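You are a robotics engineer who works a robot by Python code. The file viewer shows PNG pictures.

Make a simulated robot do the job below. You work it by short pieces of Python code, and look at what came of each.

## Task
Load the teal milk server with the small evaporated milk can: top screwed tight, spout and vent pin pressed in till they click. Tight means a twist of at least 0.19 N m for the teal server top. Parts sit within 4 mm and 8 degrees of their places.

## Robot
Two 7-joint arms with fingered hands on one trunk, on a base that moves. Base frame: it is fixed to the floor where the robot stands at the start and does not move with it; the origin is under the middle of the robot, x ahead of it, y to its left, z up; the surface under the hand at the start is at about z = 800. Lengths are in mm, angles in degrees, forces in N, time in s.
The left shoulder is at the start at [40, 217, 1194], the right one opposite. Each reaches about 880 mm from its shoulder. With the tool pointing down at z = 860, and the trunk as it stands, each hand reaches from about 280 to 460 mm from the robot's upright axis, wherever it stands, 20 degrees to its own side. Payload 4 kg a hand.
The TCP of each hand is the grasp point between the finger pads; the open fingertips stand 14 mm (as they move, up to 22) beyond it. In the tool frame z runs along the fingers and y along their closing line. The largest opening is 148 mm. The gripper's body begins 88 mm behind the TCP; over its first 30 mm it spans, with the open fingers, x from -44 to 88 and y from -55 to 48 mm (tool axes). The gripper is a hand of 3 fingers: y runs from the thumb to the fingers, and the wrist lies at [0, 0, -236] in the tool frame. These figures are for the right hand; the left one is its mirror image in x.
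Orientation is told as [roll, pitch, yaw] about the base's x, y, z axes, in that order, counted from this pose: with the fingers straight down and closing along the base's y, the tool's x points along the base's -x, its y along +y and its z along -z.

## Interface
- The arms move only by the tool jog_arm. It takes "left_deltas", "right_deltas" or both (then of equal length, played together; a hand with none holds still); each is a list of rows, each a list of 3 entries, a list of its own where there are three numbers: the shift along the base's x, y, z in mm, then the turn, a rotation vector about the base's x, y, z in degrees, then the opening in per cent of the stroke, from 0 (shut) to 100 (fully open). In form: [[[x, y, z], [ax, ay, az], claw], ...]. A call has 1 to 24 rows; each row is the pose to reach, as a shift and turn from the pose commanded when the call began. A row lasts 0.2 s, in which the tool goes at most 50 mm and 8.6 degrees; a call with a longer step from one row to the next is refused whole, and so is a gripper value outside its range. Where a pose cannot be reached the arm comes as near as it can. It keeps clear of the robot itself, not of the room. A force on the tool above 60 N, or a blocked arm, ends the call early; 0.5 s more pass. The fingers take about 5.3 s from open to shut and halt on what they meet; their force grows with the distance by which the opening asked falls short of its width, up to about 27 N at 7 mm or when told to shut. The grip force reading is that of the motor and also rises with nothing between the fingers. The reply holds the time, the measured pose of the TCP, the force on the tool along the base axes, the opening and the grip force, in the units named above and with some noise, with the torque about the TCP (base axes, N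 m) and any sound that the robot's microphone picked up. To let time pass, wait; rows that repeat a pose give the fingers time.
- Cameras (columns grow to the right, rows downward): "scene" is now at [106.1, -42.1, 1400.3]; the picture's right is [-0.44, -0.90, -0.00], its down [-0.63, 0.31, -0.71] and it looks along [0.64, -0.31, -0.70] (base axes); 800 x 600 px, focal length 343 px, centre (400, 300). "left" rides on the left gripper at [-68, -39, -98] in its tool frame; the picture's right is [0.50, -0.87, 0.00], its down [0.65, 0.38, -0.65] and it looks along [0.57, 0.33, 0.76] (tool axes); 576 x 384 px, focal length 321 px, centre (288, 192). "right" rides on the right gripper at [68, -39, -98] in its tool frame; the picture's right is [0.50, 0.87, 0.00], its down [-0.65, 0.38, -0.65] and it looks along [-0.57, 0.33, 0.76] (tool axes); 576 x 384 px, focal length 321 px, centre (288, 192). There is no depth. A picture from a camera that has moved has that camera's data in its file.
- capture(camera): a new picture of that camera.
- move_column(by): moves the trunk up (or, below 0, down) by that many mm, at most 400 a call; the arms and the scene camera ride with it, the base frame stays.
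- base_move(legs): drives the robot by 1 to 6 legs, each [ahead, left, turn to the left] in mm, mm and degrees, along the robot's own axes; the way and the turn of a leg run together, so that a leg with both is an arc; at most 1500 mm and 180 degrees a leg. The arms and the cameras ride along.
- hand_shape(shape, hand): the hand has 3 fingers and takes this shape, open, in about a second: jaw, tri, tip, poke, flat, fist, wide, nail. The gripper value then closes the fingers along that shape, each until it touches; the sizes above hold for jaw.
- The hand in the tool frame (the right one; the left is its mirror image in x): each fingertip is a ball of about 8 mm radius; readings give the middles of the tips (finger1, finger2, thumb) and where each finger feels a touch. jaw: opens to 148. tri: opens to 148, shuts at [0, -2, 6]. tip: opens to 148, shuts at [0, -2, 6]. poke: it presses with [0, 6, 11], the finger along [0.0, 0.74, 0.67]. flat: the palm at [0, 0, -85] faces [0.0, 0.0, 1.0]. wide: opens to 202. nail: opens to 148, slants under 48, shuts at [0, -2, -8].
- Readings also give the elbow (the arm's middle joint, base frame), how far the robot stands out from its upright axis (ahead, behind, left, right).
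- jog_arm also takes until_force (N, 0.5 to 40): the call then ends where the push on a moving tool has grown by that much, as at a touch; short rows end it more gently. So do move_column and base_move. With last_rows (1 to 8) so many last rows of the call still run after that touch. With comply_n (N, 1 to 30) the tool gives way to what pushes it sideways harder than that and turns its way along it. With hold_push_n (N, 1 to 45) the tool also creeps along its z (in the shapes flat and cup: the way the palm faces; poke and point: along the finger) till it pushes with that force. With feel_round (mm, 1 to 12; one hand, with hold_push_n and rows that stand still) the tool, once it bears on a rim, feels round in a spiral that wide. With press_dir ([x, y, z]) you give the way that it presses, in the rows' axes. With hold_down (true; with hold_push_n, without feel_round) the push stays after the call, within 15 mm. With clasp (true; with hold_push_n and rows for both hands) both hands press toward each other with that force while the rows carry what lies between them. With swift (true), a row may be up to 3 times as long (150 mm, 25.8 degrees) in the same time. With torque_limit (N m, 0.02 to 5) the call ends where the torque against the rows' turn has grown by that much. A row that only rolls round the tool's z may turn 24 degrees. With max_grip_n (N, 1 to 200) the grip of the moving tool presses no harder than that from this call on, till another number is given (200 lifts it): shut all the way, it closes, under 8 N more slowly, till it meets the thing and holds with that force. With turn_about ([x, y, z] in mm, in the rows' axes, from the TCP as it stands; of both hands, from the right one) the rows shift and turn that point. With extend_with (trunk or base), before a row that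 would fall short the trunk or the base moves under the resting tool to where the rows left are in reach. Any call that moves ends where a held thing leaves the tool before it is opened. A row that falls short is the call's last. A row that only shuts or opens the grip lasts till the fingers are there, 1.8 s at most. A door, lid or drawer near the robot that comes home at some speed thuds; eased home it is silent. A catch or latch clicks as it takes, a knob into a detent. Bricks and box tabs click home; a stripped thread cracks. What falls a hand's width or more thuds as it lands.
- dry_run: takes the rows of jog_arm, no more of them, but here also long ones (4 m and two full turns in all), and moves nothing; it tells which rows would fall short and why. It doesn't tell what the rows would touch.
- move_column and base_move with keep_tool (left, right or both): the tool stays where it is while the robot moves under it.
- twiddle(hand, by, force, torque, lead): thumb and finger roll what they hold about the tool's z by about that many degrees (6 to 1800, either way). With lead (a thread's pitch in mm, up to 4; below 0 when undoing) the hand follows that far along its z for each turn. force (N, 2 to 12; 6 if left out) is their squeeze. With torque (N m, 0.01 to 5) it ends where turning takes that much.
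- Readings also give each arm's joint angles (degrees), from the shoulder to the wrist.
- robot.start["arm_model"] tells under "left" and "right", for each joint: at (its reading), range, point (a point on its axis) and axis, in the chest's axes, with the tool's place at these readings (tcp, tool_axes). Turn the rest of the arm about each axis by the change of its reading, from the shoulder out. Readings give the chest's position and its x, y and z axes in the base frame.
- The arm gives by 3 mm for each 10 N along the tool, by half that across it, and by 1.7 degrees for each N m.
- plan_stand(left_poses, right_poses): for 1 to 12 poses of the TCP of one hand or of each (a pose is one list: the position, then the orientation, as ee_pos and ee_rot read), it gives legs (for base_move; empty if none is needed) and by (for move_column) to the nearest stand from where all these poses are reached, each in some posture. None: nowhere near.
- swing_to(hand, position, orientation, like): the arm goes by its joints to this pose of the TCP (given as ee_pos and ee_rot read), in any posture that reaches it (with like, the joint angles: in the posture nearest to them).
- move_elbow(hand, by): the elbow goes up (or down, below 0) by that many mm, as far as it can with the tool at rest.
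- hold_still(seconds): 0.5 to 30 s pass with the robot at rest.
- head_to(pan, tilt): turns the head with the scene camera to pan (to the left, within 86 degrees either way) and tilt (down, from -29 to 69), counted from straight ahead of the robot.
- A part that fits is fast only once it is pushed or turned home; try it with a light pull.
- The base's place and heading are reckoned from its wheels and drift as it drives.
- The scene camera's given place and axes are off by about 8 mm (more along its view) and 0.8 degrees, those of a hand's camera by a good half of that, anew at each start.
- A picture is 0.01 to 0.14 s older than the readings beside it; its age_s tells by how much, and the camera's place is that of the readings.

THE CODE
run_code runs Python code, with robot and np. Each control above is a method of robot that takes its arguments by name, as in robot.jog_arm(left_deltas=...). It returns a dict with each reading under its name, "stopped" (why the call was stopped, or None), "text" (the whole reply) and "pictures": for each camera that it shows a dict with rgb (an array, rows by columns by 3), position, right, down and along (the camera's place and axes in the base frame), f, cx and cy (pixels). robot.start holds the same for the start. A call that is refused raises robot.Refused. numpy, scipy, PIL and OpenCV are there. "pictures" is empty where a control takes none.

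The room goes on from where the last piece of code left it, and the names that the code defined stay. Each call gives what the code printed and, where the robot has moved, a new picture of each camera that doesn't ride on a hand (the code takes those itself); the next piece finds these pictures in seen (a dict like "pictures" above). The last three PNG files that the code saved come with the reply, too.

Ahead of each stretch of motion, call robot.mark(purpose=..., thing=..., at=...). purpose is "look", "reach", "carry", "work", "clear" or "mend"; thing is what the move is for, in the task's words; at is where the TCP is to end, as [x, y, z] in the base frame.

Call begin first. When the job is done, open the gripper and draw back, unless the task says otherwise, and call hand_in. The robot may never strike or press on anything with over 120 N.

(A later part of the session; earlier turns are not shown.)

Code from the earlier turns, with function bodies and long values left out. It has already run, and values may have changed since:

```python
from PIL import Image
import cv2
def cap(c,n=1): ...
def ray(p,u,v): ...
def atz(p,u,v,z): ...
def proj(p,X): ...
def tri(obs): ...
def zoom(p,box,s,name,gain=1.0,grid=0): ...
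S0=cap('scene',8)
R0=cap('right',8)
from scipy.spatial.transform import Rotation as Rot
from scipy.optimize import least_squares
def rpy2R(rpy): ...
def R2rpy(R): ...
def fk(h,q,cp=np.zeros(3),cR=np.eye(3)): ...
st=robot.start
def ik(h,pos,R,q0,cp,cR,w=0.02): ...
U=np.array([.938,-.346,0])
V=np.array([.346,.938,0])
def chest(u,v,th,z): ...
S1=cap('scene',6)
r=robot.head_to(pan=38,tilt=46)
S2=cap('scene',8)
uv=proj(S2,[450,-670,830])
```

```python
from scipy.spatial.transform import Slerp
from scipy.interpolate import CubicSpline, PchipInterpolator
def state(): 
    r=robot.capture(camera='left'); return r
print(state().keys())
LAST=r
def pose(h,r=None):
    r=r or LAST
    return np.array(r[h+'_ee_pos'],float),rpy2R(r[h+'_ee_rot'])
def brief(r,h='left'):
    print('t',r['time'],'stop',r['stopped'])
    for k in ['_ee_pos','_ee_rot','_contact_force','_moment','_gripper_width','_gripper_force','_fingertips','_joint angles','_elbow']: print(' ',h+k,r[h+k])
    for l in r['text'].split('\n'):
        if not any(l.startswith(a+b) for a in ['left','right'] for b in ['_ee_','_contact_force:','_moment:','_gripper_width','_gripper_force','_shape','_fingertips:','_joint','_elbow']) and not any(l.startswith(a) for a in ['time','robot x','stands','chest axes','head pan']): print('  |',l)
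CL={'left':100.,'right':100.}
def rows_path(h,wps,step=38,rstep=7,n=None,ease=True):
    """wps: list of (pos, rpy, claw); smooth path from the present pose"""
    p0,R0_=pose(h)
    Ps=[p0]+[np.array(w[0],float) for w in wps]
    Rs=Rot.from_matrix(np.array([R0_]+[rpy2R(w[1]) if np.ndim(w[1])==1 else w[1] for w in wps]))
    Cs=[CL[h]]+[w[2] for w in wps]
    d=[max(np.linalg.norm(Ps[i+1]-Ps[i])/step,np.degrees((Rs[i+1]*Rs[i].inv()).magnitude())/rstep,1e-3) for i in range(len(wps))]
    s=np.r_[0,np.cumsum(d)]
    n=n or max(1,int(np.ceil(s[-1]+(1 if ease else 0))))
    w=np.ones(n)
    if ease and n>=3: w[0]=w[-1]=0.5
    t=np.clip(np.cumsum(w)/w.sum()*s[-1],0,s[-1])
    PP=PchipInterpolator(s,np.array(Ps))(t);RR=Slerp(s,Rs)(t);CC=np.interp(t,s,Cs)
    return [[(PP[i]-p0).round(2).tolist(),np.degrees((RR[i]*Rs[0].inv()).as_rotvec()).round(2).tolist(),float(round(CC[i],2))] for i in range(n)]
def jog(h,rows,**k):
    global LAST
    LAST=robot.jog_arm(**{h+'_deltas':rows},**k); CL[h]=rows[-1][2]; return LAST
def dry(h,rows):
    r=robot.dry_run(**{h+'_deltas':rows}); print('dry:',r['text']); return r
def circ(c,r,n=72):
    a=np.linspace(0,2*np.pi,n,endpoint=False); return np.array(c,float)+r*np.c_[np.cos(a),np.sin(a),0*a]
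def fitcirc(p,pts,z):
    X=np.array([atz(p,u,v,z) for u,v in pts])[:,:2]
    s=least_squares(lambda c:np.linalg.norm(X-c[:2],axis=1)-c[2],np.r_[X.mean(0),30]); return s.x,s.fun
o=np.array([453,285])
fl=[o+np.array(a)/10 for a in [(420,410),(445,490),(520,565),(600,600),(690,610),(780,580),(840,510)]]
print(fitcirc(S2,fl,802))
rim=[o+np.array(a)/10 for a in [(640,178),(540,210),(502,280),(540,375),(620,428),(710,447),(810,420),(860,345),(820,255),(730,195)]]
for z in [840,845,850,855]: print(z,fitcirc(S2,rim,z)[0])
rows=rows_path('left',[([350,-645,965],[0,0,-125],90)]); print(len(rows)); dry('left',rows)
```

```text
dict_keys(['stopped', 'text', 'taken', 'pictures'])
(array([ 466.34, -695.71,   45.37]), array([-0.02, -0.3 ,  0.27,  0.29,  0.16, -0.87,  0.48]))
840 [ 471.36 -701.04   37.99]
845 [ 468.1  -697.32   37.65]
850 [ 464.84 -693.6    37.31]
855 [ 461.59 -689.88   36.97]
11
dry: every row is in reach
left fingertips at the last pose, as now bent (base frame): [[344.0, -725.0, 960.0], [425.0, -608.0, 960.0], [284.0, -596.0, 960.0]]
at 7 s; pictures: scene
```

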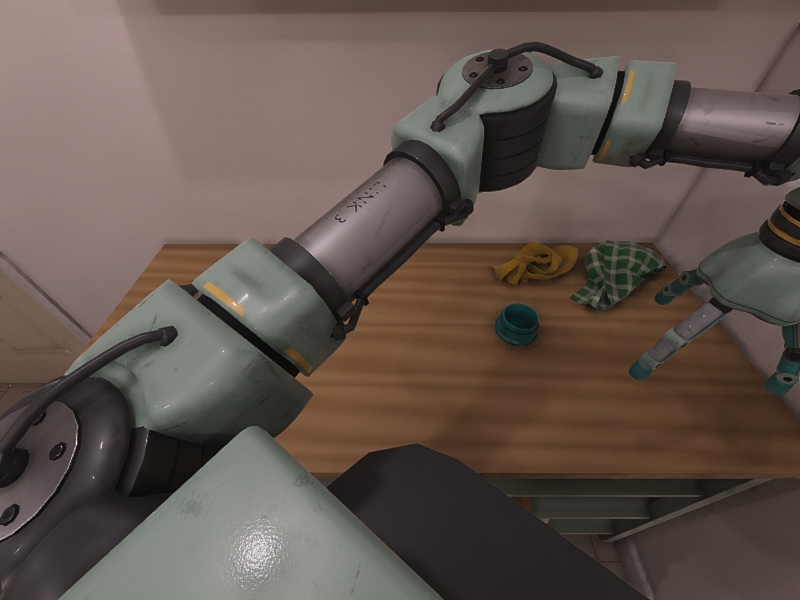

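```python
robot.mark(purpose='reach',thing='small evaporated milk can',at=[735,-225,860])
r=jog('left',rows_path('left',[([385,-655,965],[0,0,-128],100)])); brief(r)
L2=cap('left',4); zoom(L2,(0,0,576,384),2.5,'a.png',1.3)
print(proj(L2,[466,-695,848]))
```

```text
t 10.4 stop None
  left_ee_pos [386.0, -652.6, 967.0]
  left_ee_rot [-0.1, 0.2, -127.8]
  left_contact_force [-0.7, -0.4, -0.1]
  left_moment [0.03, -0.02, 0.01]
  left_gripper_width 147.5
  left_gripper_force 0.1
  left_fingertips [[-70.2, 41.3, 6.7], [70.7, 41.1, 5.4], [-0.4, -82.2, 6.3]]
  left_joint angles [100.1, 21.8, -104.9, 84.3, -108.4, 95.8, -127.5]
  left_elbow [493.3, -393.0, 1249.3]
  | left joints allow a turn about the tool's z of: [40.0, -330.0]
  | trunk travel left (down, up): [-365.0, 141.0]
  | chest position: [16.4, -236.4, 1193.6]
[198.7  141.42]
at 10 s; pictures: scene, a.png
```

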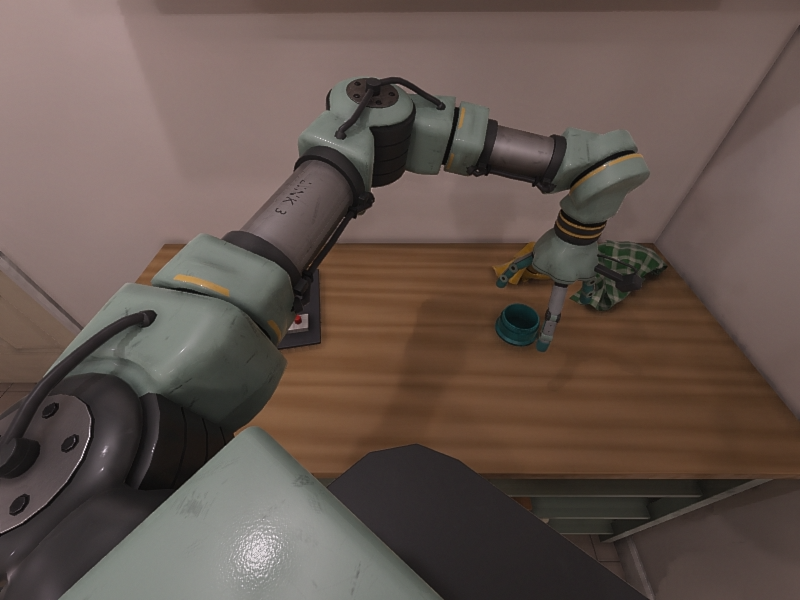

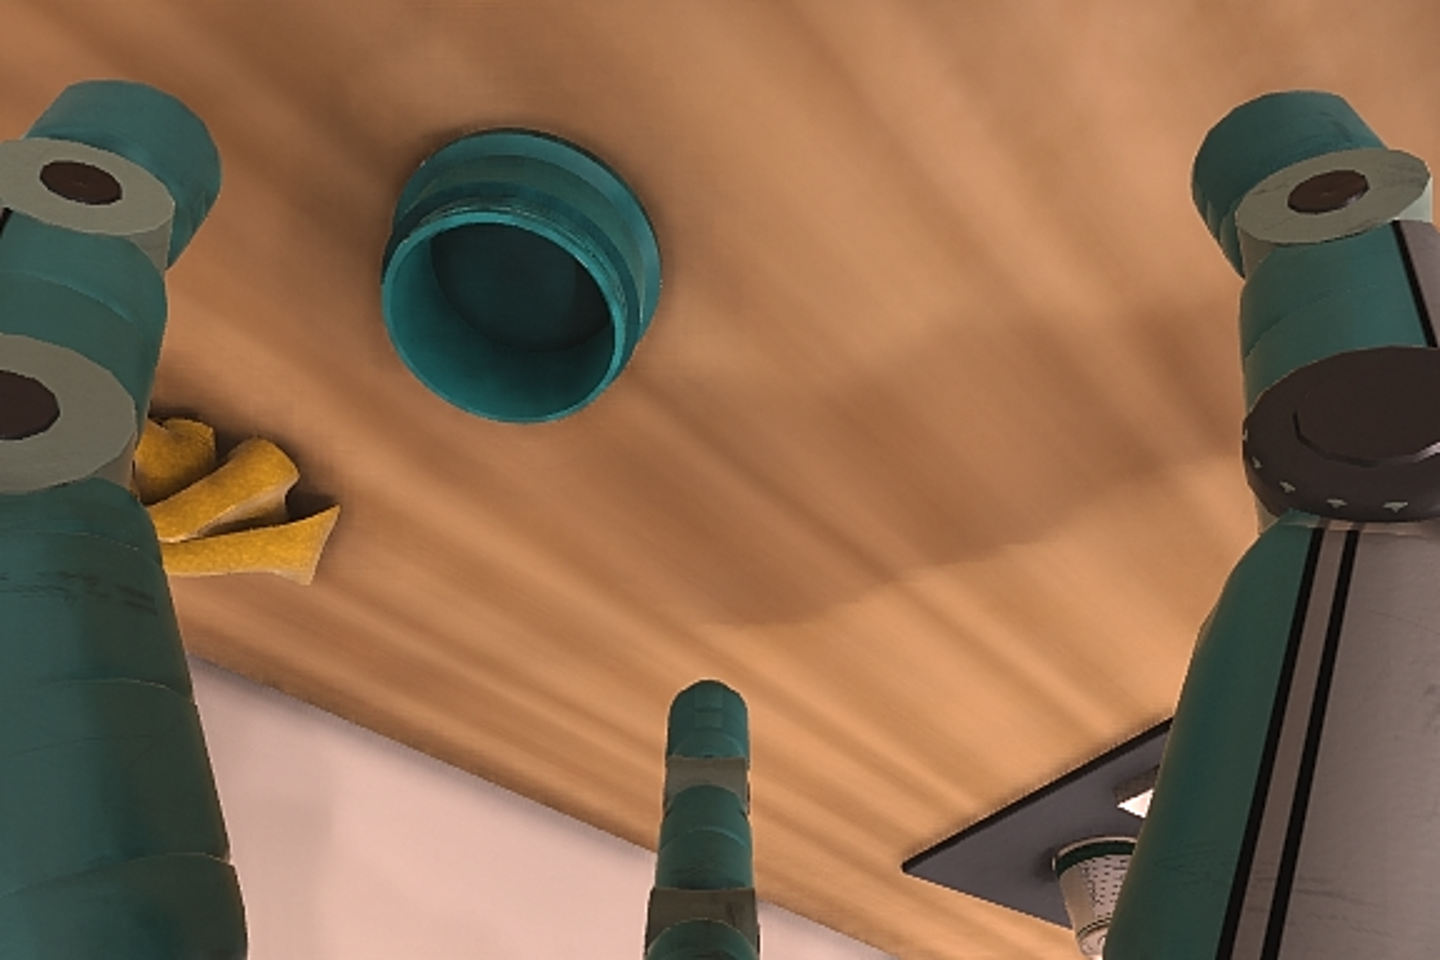

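```python
rim=[np.array(a)/2.5 for a in [(383,292),(400,245),(440,218),(490,211),(560,232),(610,285),(627,335),(605,390),(560,417),(520,423),(460,406),(405,355)]]
for z in [840,845,850,855]: print(z,fitcirc(L2,rim,z)[0])
fl=[np.array(a)/2.5 for a in [(420,165),(460,134),(510,127),(570,143),(625,187),(655,240),(660,290)]]
for z in [795,800,805]: print(z,fitcirc(L2,fl,z)[0])
print('matBR',atz(L2,903/2.5,869/2.5,804))
rows=rows_path('left',[([685,-290,960],[0,0,-92],100)]); print(len(rows)); d=dry('left',rows)
if 'every row is in reach' in d['text']:
    r=jog('left',rows); brief(r)
    L3=cap('left',4); zoom(L3,(0,0,576,384),2.5,'a.png',1.3)
```

```text
840 [ 460.41 -694.59   37.68]
845 [ 457.18 -694.31   36.84]
850 [ 453.94 -694.02   36.  ]
855 [ 450.7  -693.73   35.16]
795 [ 462.23 -695.5    47.67]
800 [ 459.5  -695.25   46.79]
805 [ 456.76 -694.99   45.91]
matBR [ 827.05 -325.17  804.  ]
14
dry: every row is in reach
left fingertips at the last pose, as now bent (base frame): [[723.0, -363.0, 954.0], [729.0, -221.0, 953.0], [603.0, -287.0, 953.0]]
t 14.5 stop None
  left_ee_pos [686.5, -290.1, 958.7]
  left_ee_rot [-0.2, -0.2, -92.0]
  left_contact_force [-0.1, -0.1, 0.4]
  left_moment [-0.01, 0.02, 0.0]
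  left_gripper_width 147.5
  left_gripper_force 0.0
  left_fingertips [[-70.2, 41.3, 6.7], [70.7, 41.1, 5.4], [-0.4, -82.2, 6.3]]
  left_joint angles [109.6, 82.5, -112.0, 95.5, -120.7, 105.2, -143.9]
  left_elbow [566.6, -31.1, 1209.5]
  | left joints allow a turn about the tool's z of: [30.0, -310.0]
  | trunk travel left (down, up): [-365.0, 141.0]
  | chest position: [17.3, -234.1, 1194.2]
at 15 s; pictures: scene, a.png
```

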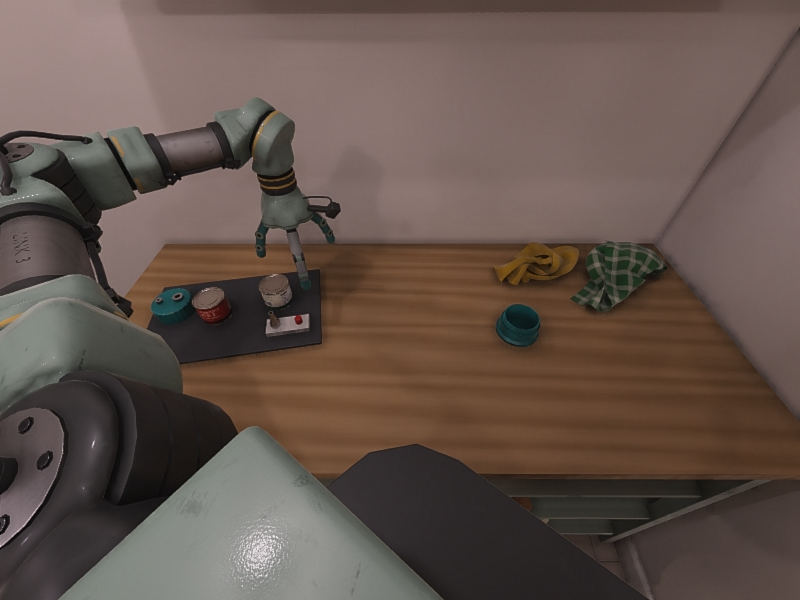

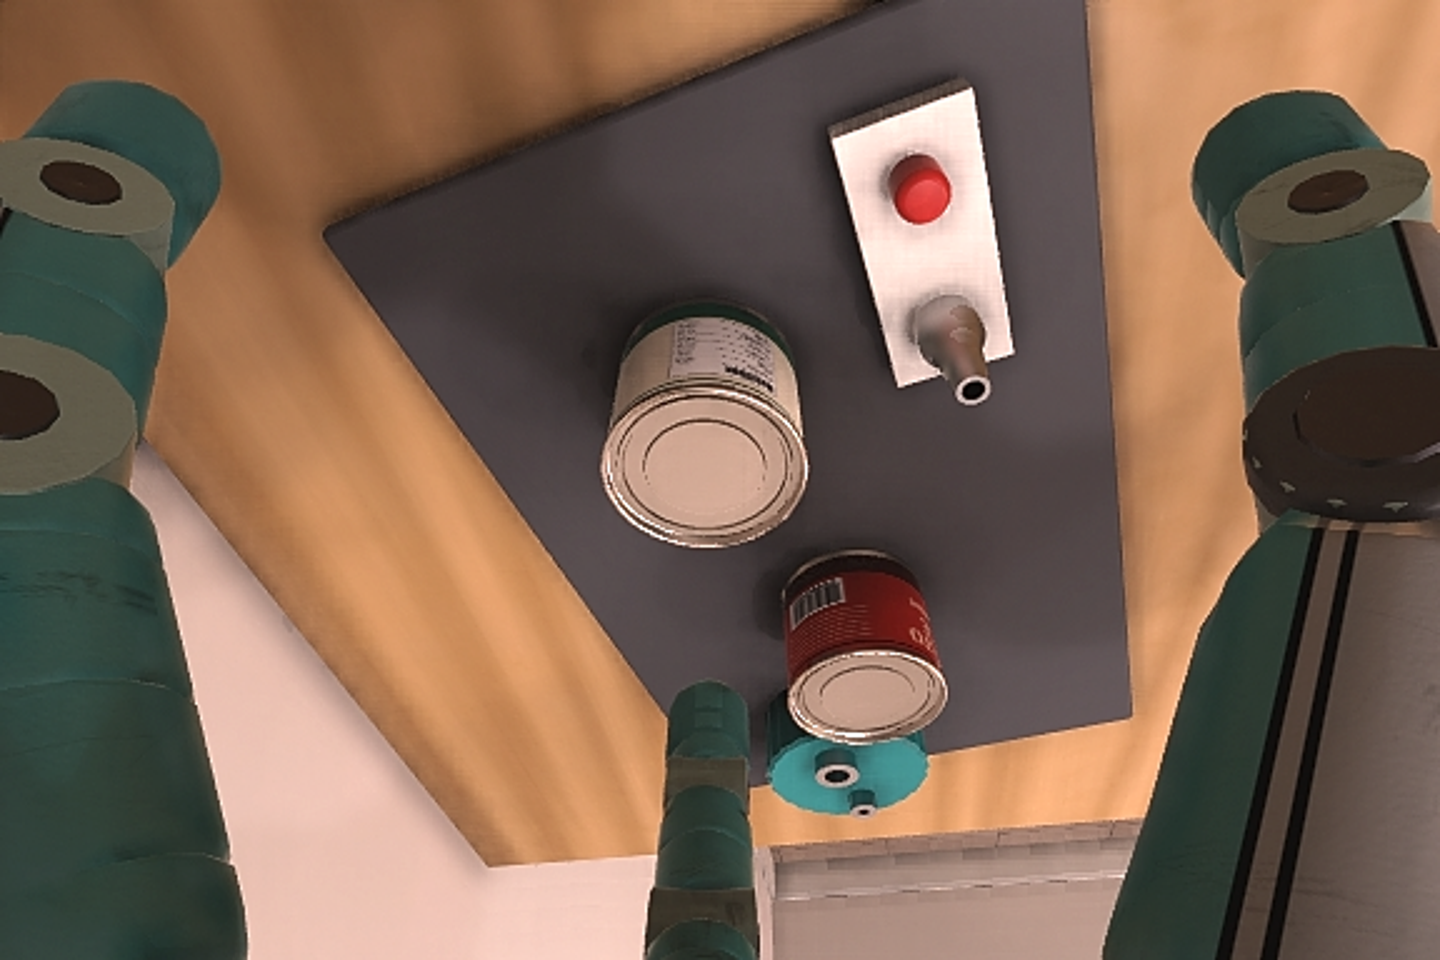

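```python
S3=cap('scene',16)
def crop(p,box,s,g=1.5,rot=0):
    im=Image.fromarray(np.clip(p['rgb']*g,0,255).astype(np.uint8)).crop(box)
    return im.resize((int(im.width*s),int(im.height*s)),Image.LANCZOS).rotate(rot)
W=Image.new('RGB',(1500,560))
W.paste(crop(S3,(188,280,238,330),10,2),(0,0));W.paste(crop(S0,(270,268,320,318),10,2),(500,0));W.paste(crop(L3,(305,215,390,300),6,1.6,180),(1000,0));W.save('a.png')
zoom(S3,(140,260,330,360),8,'b.png',1.6)
zoom(L3,(220,20,420,230),5,'c.png',1.2)
```

```text
at 15 s; pictures: a.png, b.png, c.png
```

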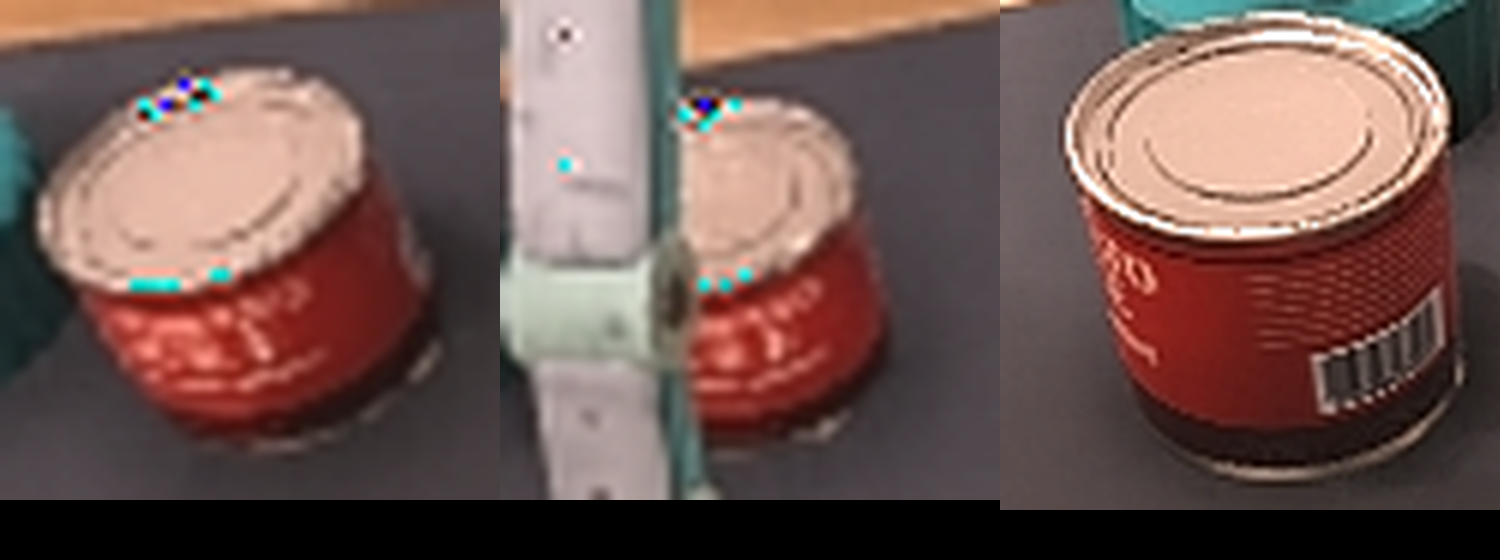

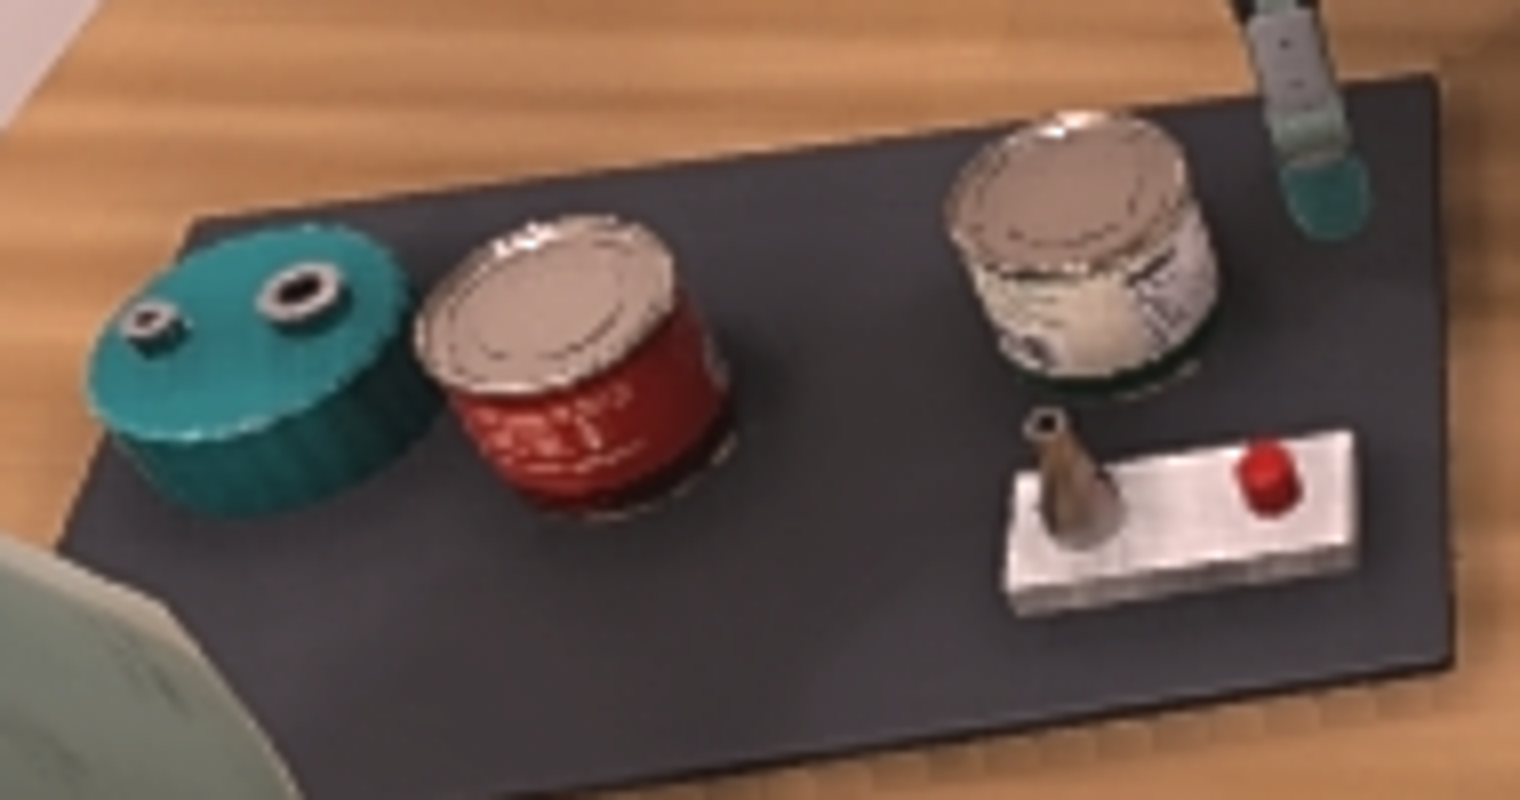

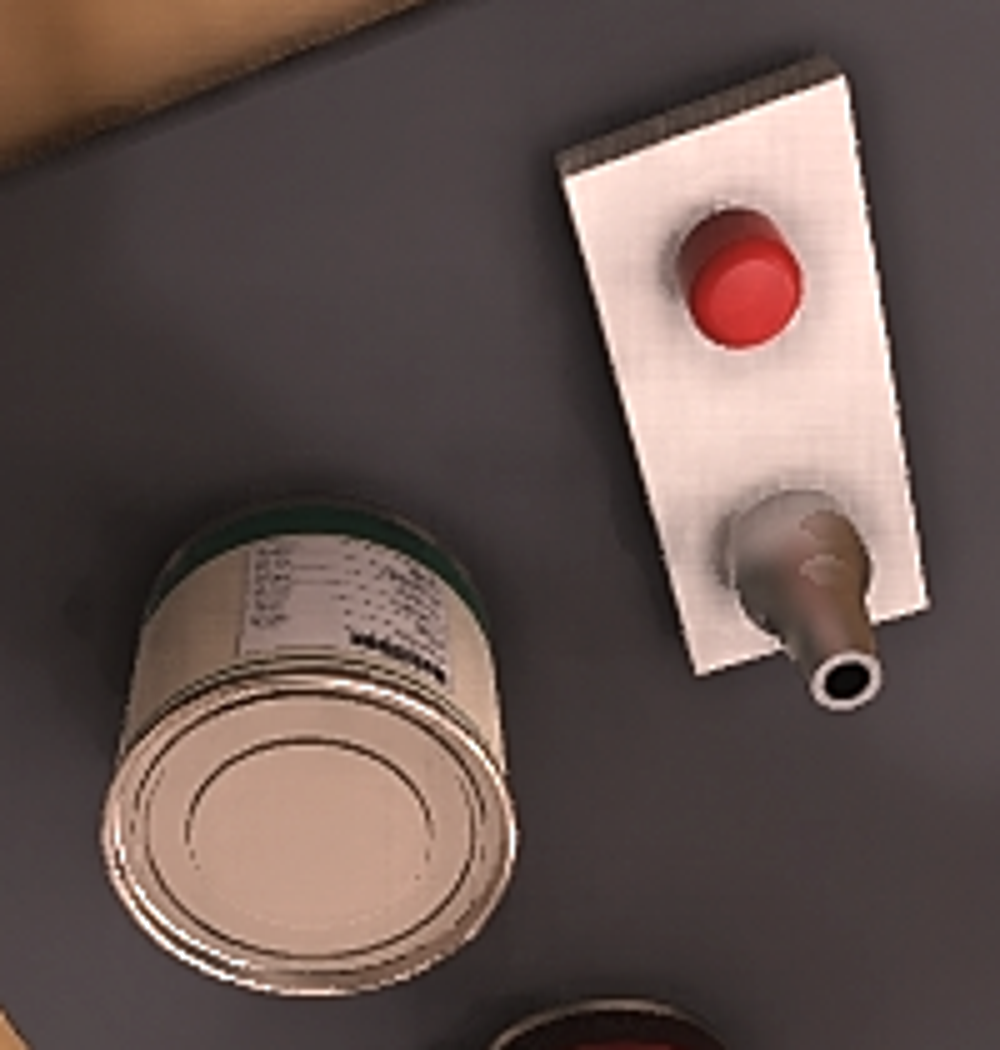

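```python
s3=lambda x,y:(S3,140+x/8,260+y/8); l3=lambda x,y:(L3,220+x/5,20+y/5); l3f=lambda x,y:(L3,x/2.5,y/2.5)
F=dict(spout=[s3(1046,423),l3(846,680)],pin=[s3(1266,460),l3(746,297)],can=[s3(1068,192),l3(311,845)],red=[s3(547,303),l3f(867,697)],
 hFR=[s3(1354,536),l3(846,77)],hBR=[s3(1352,430),l3(565,180)],hBL=[s3(1017,473),l3(697,674)],hFL=[s3(1005,585),l3(927,605)],
 big=[s3(299,290),l3f(837,775)],small=[s3(148,319),l3f(864,811)],matBR=[s3(1438,77),l3f(323,236)])
for k,o in F.items(): print(k,*tri(o))
rimc=[l3(*a)[1:] for a in [(102,830),(135,750),(220,688),(315,672),(410,692),(490,760),(520,835),(490,920),(410,978),(310,997),(200,972),(125,905)]]
for z in [860,865,870]: print(z,fitcirc(L3,rimc,z)[0])
bot=[l3(*a)[1:] for a in [(160,565),(230,512),(320,494),(410,517),(475,580)]]
for z in [800,805,810]: print(z,fitcirc(L3,bot,z)[0],atz(L3,*bot[2],z))
def unwrap(p,c,r,a0,a1,z0,z1,s=8):
    A=np.radians(np.linspace(a0,a1,int(np.radians(a1-a0)*r*s)));Z=np.linspace(z1,z0,int((z1-z0)*s))
    A,Z=np.meshgrid(A,Z);X=np.stack([c[0]+r*np.cos(A),c[1]+r*np.sin(A),Z],-1);uv=proj(p,X).astype(np.float32)-0.5
    return cv2.remap(p['rgb'],uv[...,0],uv[...,1],cv2.INTER_CUBIC)
a=unwrap(S3,atz(*s3(547,303),866),31,110,270,805,866); b=unwrap(L3,atz(*l3f(867,697),866),31,110,270,805,866); c=unwrap(R0,atz(R0,230+795/8,210+843/8,866),31,110,270,805,866)
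Image.fromarray(np.clip(np.vstack([np.hstack([a,b]),np.hstack([c,c*0])])*2.0,0,255).astype(np.uint8)).save('a.png')
```

```text
spout [ 651.63 -201.56  861.73] [array([1. , 0.5]), array([-0.1,  2.9])]
pin [ 641.19 -252.02  838.12] [array([1. , 0.3]), array([0.2, 3.1])]
can [ 735.64 -217.82  863.92] [array([1.1, 0.8]), array([-0.3,  3.5])]
red [744.53 -78.78 862.49] [array([0.5, 0.6]), array([-0.3,  1.4])]
hFR [ 617.55 -268.27  826.33] [array([0.6, 0.1]), array([0.2, 2. ])]
hBR [ 655.94 -275.42  825.6 ] [array([0.9, 0.2]), array([0.5, 2.9])]
hBL [ 675.09 -186.09  822.44] [array([1. , 0.6]), array([-0.1,  2.7])]
hFL [ 635.79 -178.87  822.94] [array([0.9, 0.5]), array([-0.1,  2.5])]
big [792.27  -7.88 848.88] [array([0.2, 0.3]), array([-0.1,  0.5])]
small [795.63  30.93 849.2 ] [array([-0.,  0.]), array([ 0. , -0.1])]
matBR [ 807.53 -330.26  814.65] [array([1.2, 0.2]), array([1.7, 3.9])]
860 [ 735.65 -217.38   33.76]
865 [ 733.33 -220.89   32.91]
870 [ 731.   -224.4    32.06]
800 [ 737.18 -215.24   34.35] [ 717.79 -243.61  800.  ]
805 [ 735.37 -217.97   33.69] [ 716.35 -245.79  805.  ]
810 [ 733.55 -220.71   33.02] [ 714.9  -247.98  810.  ]
at 15 s; pictures: a.png
```

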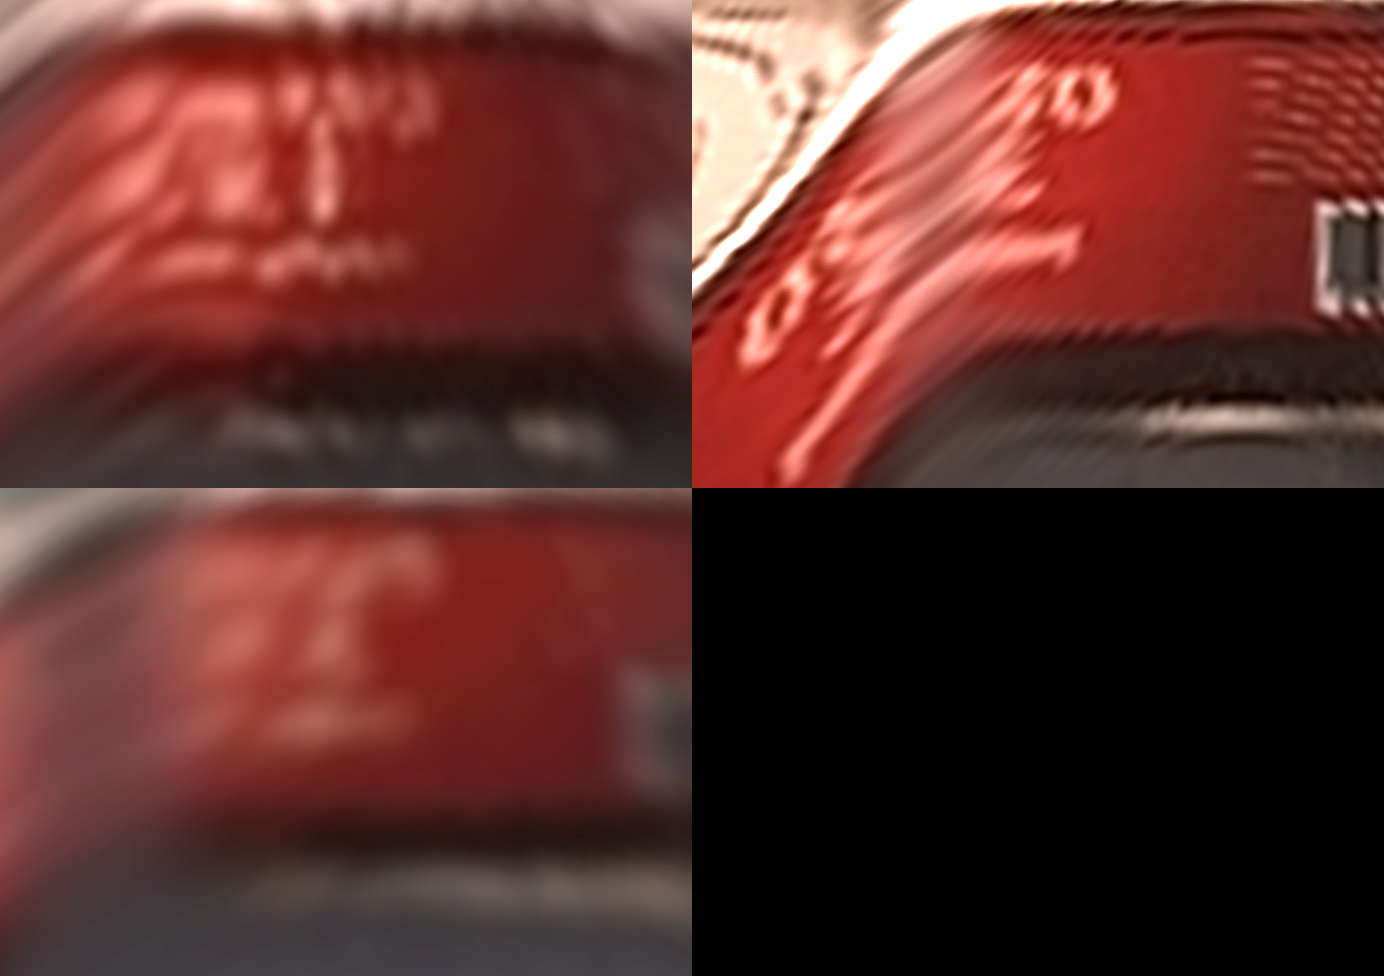

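```python
rows=rows_path('left',[([735,-218,912],[0,0,-45],72)]); print(len(rows))
r=jog('left',rows); brief(r)
L4=cap('left',4); zoom(L4,(0,0,576,384),2.5,'a.png',1.3)
S4=cap('scene',6); zoom(S4,(220,220,340,340),8,'b.png',1.6); r4=r
```

```text
8
t 16.7 stop None
  left_ee_pos [733.9, -218.2, 913.2]
  left_ee_rot [-0.1, 0.0, -45.2]
  left_contact_force [-0.3, 0.0, 0.0]
  left_moment [0.01, 0.03, 0.0]
  left_gripper_width 104.6
  left_gripper_force 0.1
  left_fingertips [[-48.1, 29.0, 5.9], [49.3, 29.1, 6.0], [-0.2, -60.3, 5.9]]
  left_joint angles [101.5, 87.8, -110.7, 85.4, -118.1, 96.9, -108.2]
  left_elbow [559.4, -7.2, 1193.7]
  | left joints allow a turn about the tool's z of: [60.0, -280.0]
  | trunk travel left (down, up): [-365.0, 141.0]
  | chest position: [17.4, -233.8, 1194.2]
at 17 s; pictures: scene, a.png, b.png
```

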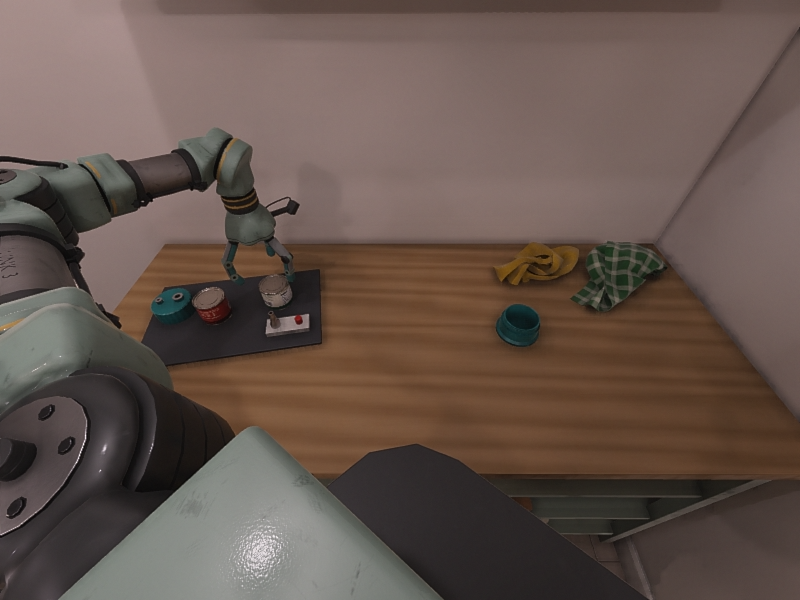

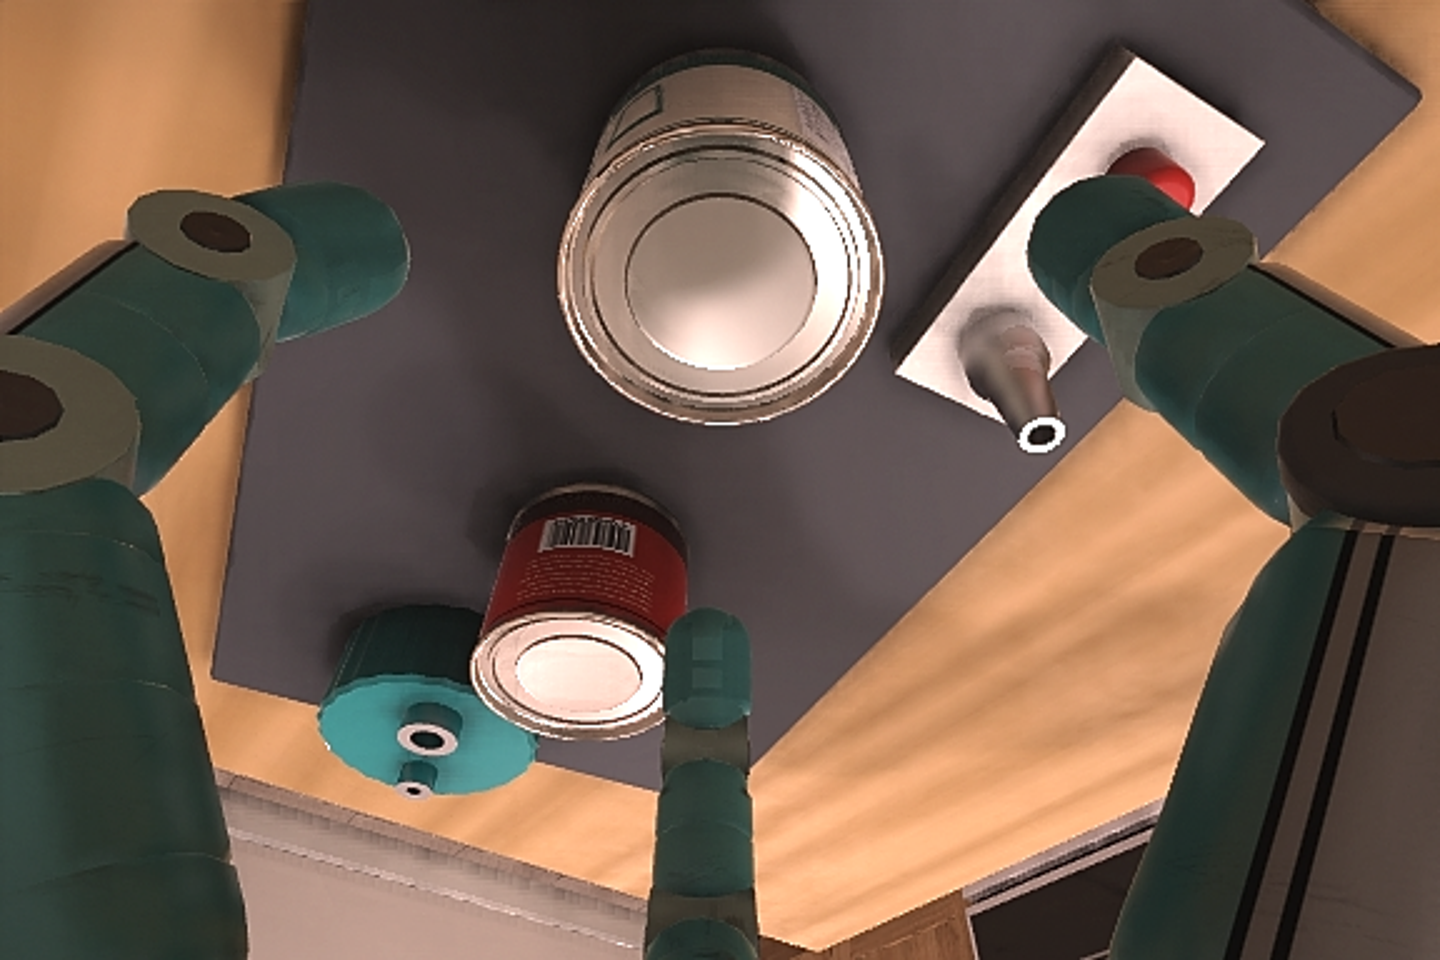

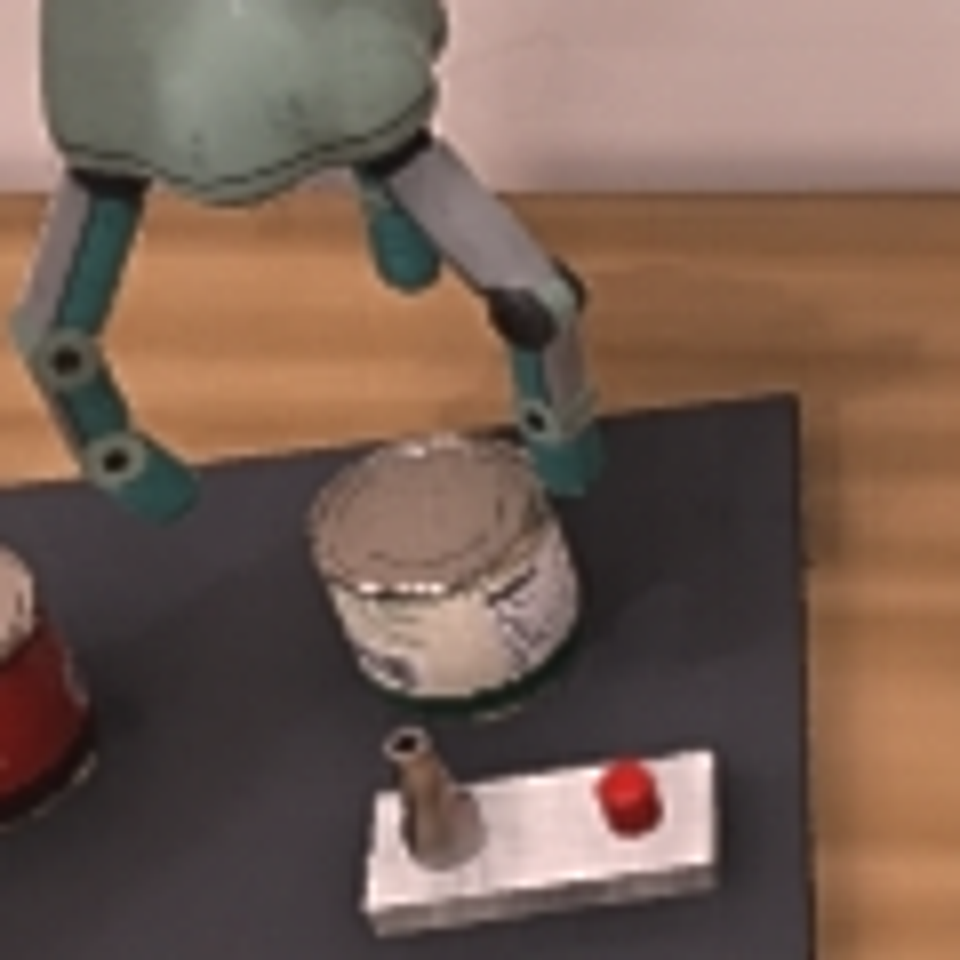

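```python
def corr(p,d):
    M=np.array([p['right'],p['down'],p['along']]).T
    M2=M@Rot.from_rotvec(np.radians(d[3:6])).as_matrix()
    q=dict(p);q['position']=p['position']+M@d[:3];q['right'],q['down'],q['along']=M2.T;return q
VW={'S3':S3,'L2':L2,'L3':L3,'L4':L4}
OBS={}
def ob(k,v,u_,v_): OBS.setdefault(k,{})[v]=(u_,v_)
for k,o in F.items():
    ob(k,'S3',*o[0][1:]);ob(k,'L3',*o[1][1:])
for k,(x,y) in dict(spout=(1041,434),hFR=(1265,144),hBR=(1135,56),hBL=(895,372),big=(427,738.5),small=(413,791),matFR=(1423,96),matBL=(211,678)).items(): ob(k,'L4',x/2.5,y/2.5)
ob('matFR','S3',*s3(1455,660)[1:]);ob('matBL','S3',*s3(190,218)[1:]);ob('matBR','L2',901/2.5,870/2.5)
del OBS['can'],OBS['red']
CIR={}
def oc(k,v,pts): CIR.setdefault(k,{})[v]=np.array(pts,float)
oc('can','L3',rimc);oc('can','L4',np.array([(557,270),(585,185),(650,135),(722,121),(800,140),(860,192),(886,275),(865,350),(800,408),(722,427),(640,406),(578,345)])/2.5)
oc('can','S3',[s3(*a)[1:] for a in [(944,210),(985,150),(1090,110),(1160,125),(1191,175),(1150,245),(1050,277),(975,260)]])
oc('srv','L2',rim);oc('srv','S3',[np.array([453,285])+np.array(a)/10 for a in [(640,178),(540,210),(502,280),(540,375),(620,428),(710,447),(810,420),(860,345),(820,255),(730,195)]])
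oc('flange','L2',fl);oc('flange','S3',[np.array([453,285])+np.array(a)/10 for a in [(420,410),(445,490),(520,565),(600,600),(690,610),(780,580),(840,510)]])
C0=dict(can=[735,-218,862,33],srv=[458,-694,845,37],flange=[458,-694,802,46])
EXTRA=[]
def BA(show=True):
    global DL,DS,PT,CC,DV
    vs=list(VW);ks=[k for k in OBS if len(OBS[k])>1];cs=list(CIR)
    x0=np.r_[np.zeros(12+6*len(vs)),np.concatenate([tri([(VW[v],*uv) for v,uv in OBS[k].items()])[0] for k in ks]),np.concatenate([C0[c] for c in cs])]
    def un(x):
        i=12+6*len(vs);j=i+3*len(ks)
        return x[:6],x[6:12],dict(zip(vs,x[12:i].reshape(-1,6))),dict(zip(ks,x[i:j].reshape(-1,3))),dict(zip(cs,x[j:].reshape(-1,4)))
    def f(x):
        dl,ds,dv,pt,cc=un(x)
        cam={v:corr(corr(VW[v],dl if v[0]=='L' else ds),dv[v]) for v in vs}
        e=[dl/[3,3,4,.4,.4,.4],ds/[5,5,8,.6,.6,.6]]+[dv[v]/[.4,.4,.4,.08,.08,.08] for v in vs]
        for k in ks:
            for v,uv in OBS[k].items(): e.append((proj(cam[v],pt[k])-uv)/(1. if k[:3]=='mat' else .5))
        for c in cs:
            for v,pts in CIR[c].items():
                p=cam[v];D=p['along']+np.outer((pts[:,0]-p['cx'])/p['f'],p['right'])+np.outer((pts[:,1]-p['cy'])/p['f'],p['down'])
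                t=(cc[c][2]-p['position'][2])/D[:,2];X=p['position']+D*t[:,None]
                e.append((np.linalg.norm(X[:,:2]-cc[c][:2],axis=1)-cc[c][3])*p['f']/t/.8)
        e.append((cc['srv'][:2]-cc['flange'][:2])/.5)
        # far finger lies in the camera's mid plane
        p4=corr(L4,dl);P4,R4=pose('left',r4)
        e.append([(proj(p4,P4+R4@[49.5,28.6,6])[0]-283.1)/.7])
        for g in EXTRA: e.append(g(dl,cam,pt,cc))
        return np.concatenate(e)
    s=least_squares(f,x0,loss='soft_l1');DL,DS,DV,PT,CC=un(s.x)
    sd=un(np.sqrt(np.diag(np.linalg.inv(s.jac.T@s.jac))))
    if show:
        print('rms',np.sqrt(np.mean(s.fun**2)),'DL',DL,sd[0],'DS',DS)
        for k in PT: print(k,PT[k],sd[3][k])
        for k in CC: print(k,CC[k],sd[4][k])
BA()
```

```text
rms 0.49447591776257666 DL [ 1.78  1.46  0.74  0.56  0.07 -0.39] [0.82 2.51 2.85 0.27 0.24 0.29] DS [ 0.9   3.22 -0.22 -0.42  0.23  0.59]
spout [ 648.77 -201.99  857.78] [0.75 1.02 3.79]
pin [ 638.67 -251.94  831.94] [0.95 1.22 4.  ]
hFR [ 614.77 -267.11  818.1 ] [1.07 1.01 3.85]
hBR [ 654.14 -275.22  817.51] [0.99 1.09 3.84]
hBL [ 672.26 -186.72  817.63] [0.77 1.15 4.  ]
hFL [ 632.72 -179.27  818.32] [0.9  1.42 4.04]
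big [786.82 -12.27 847.56] [1.44 2.25 4.34]
small [790.61  26.48 847.99] [1.64 2.47 4.42]
matBR [ 811.06 -331.81  804.68] [2.83 1.84 5.54]
matFR [ 575.97 -284.49  804.06] [1.88 1.12 4.11]
matBL [887.85  42.66 802.22] [3.11 4.24 5.5 ]
can [ 731.93 -219.35  862.06   33.06] [0.62 1.17 3.87 0.27]
srv [ 457.97 -693.22  842.04   37.21] [2.53 1.07 4.32 0.47]
flange [ 458.04 -693.61  798.37   46.31] [2.51 1.16 4.51 0.76]
at 17 s; pictures: none, as the robot has not moved
```

```python
robot.mark(purpose='reach',thing='small evaporated milk can',at=[732,-219,860])
rows=rows_path('left',[([732,-219.4,859.5],[0,0,-45],56)],step=14)
rows+= [[rows[-1][0],rows[-1][1],30]]
r=jog('left',rows,max_grip_n=18); brief(r)
L5=cap('left',4); zoom(L5,(0,0,576,384),2.5,'a.png',1.3); r5=r
S5=cap('scene',6); zoom(S5,(220,220,340,340),8,'b.png',1.6)
```

```text
t 19.4 stop None
  left_ee_pos [732.2, -218.3, 857.6]
  left_ee_rot [0.5, 0.1, -45.2]
  left_contact_force [-0.4, -0.1, 0.9]
  left_moment [-0.02, 0.01, 0.05]
  left_gripper_width 44.2
  left_gripper_force 0.0
  left_fingertips [[-25.3, 14.9, 5.2], [25.4, 14.4, 4.6], [0.1, -28.7, 5.8]]
  left_joint angles [93.9, 85.9, -113.3, 84.4, -112.5, 83.8, -102.1]
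  left_elbow [561.9, -13.4, 1186.4]
  | left joints allow a turn about the tool's z of: [70.0, -270.0]
  | trunk travel left (down, up): [-365.0, 141.0]
  | chest position: [17.4, -233.8, 1194.2]
at 19 s; pictures: scene, a.png, b.png
```

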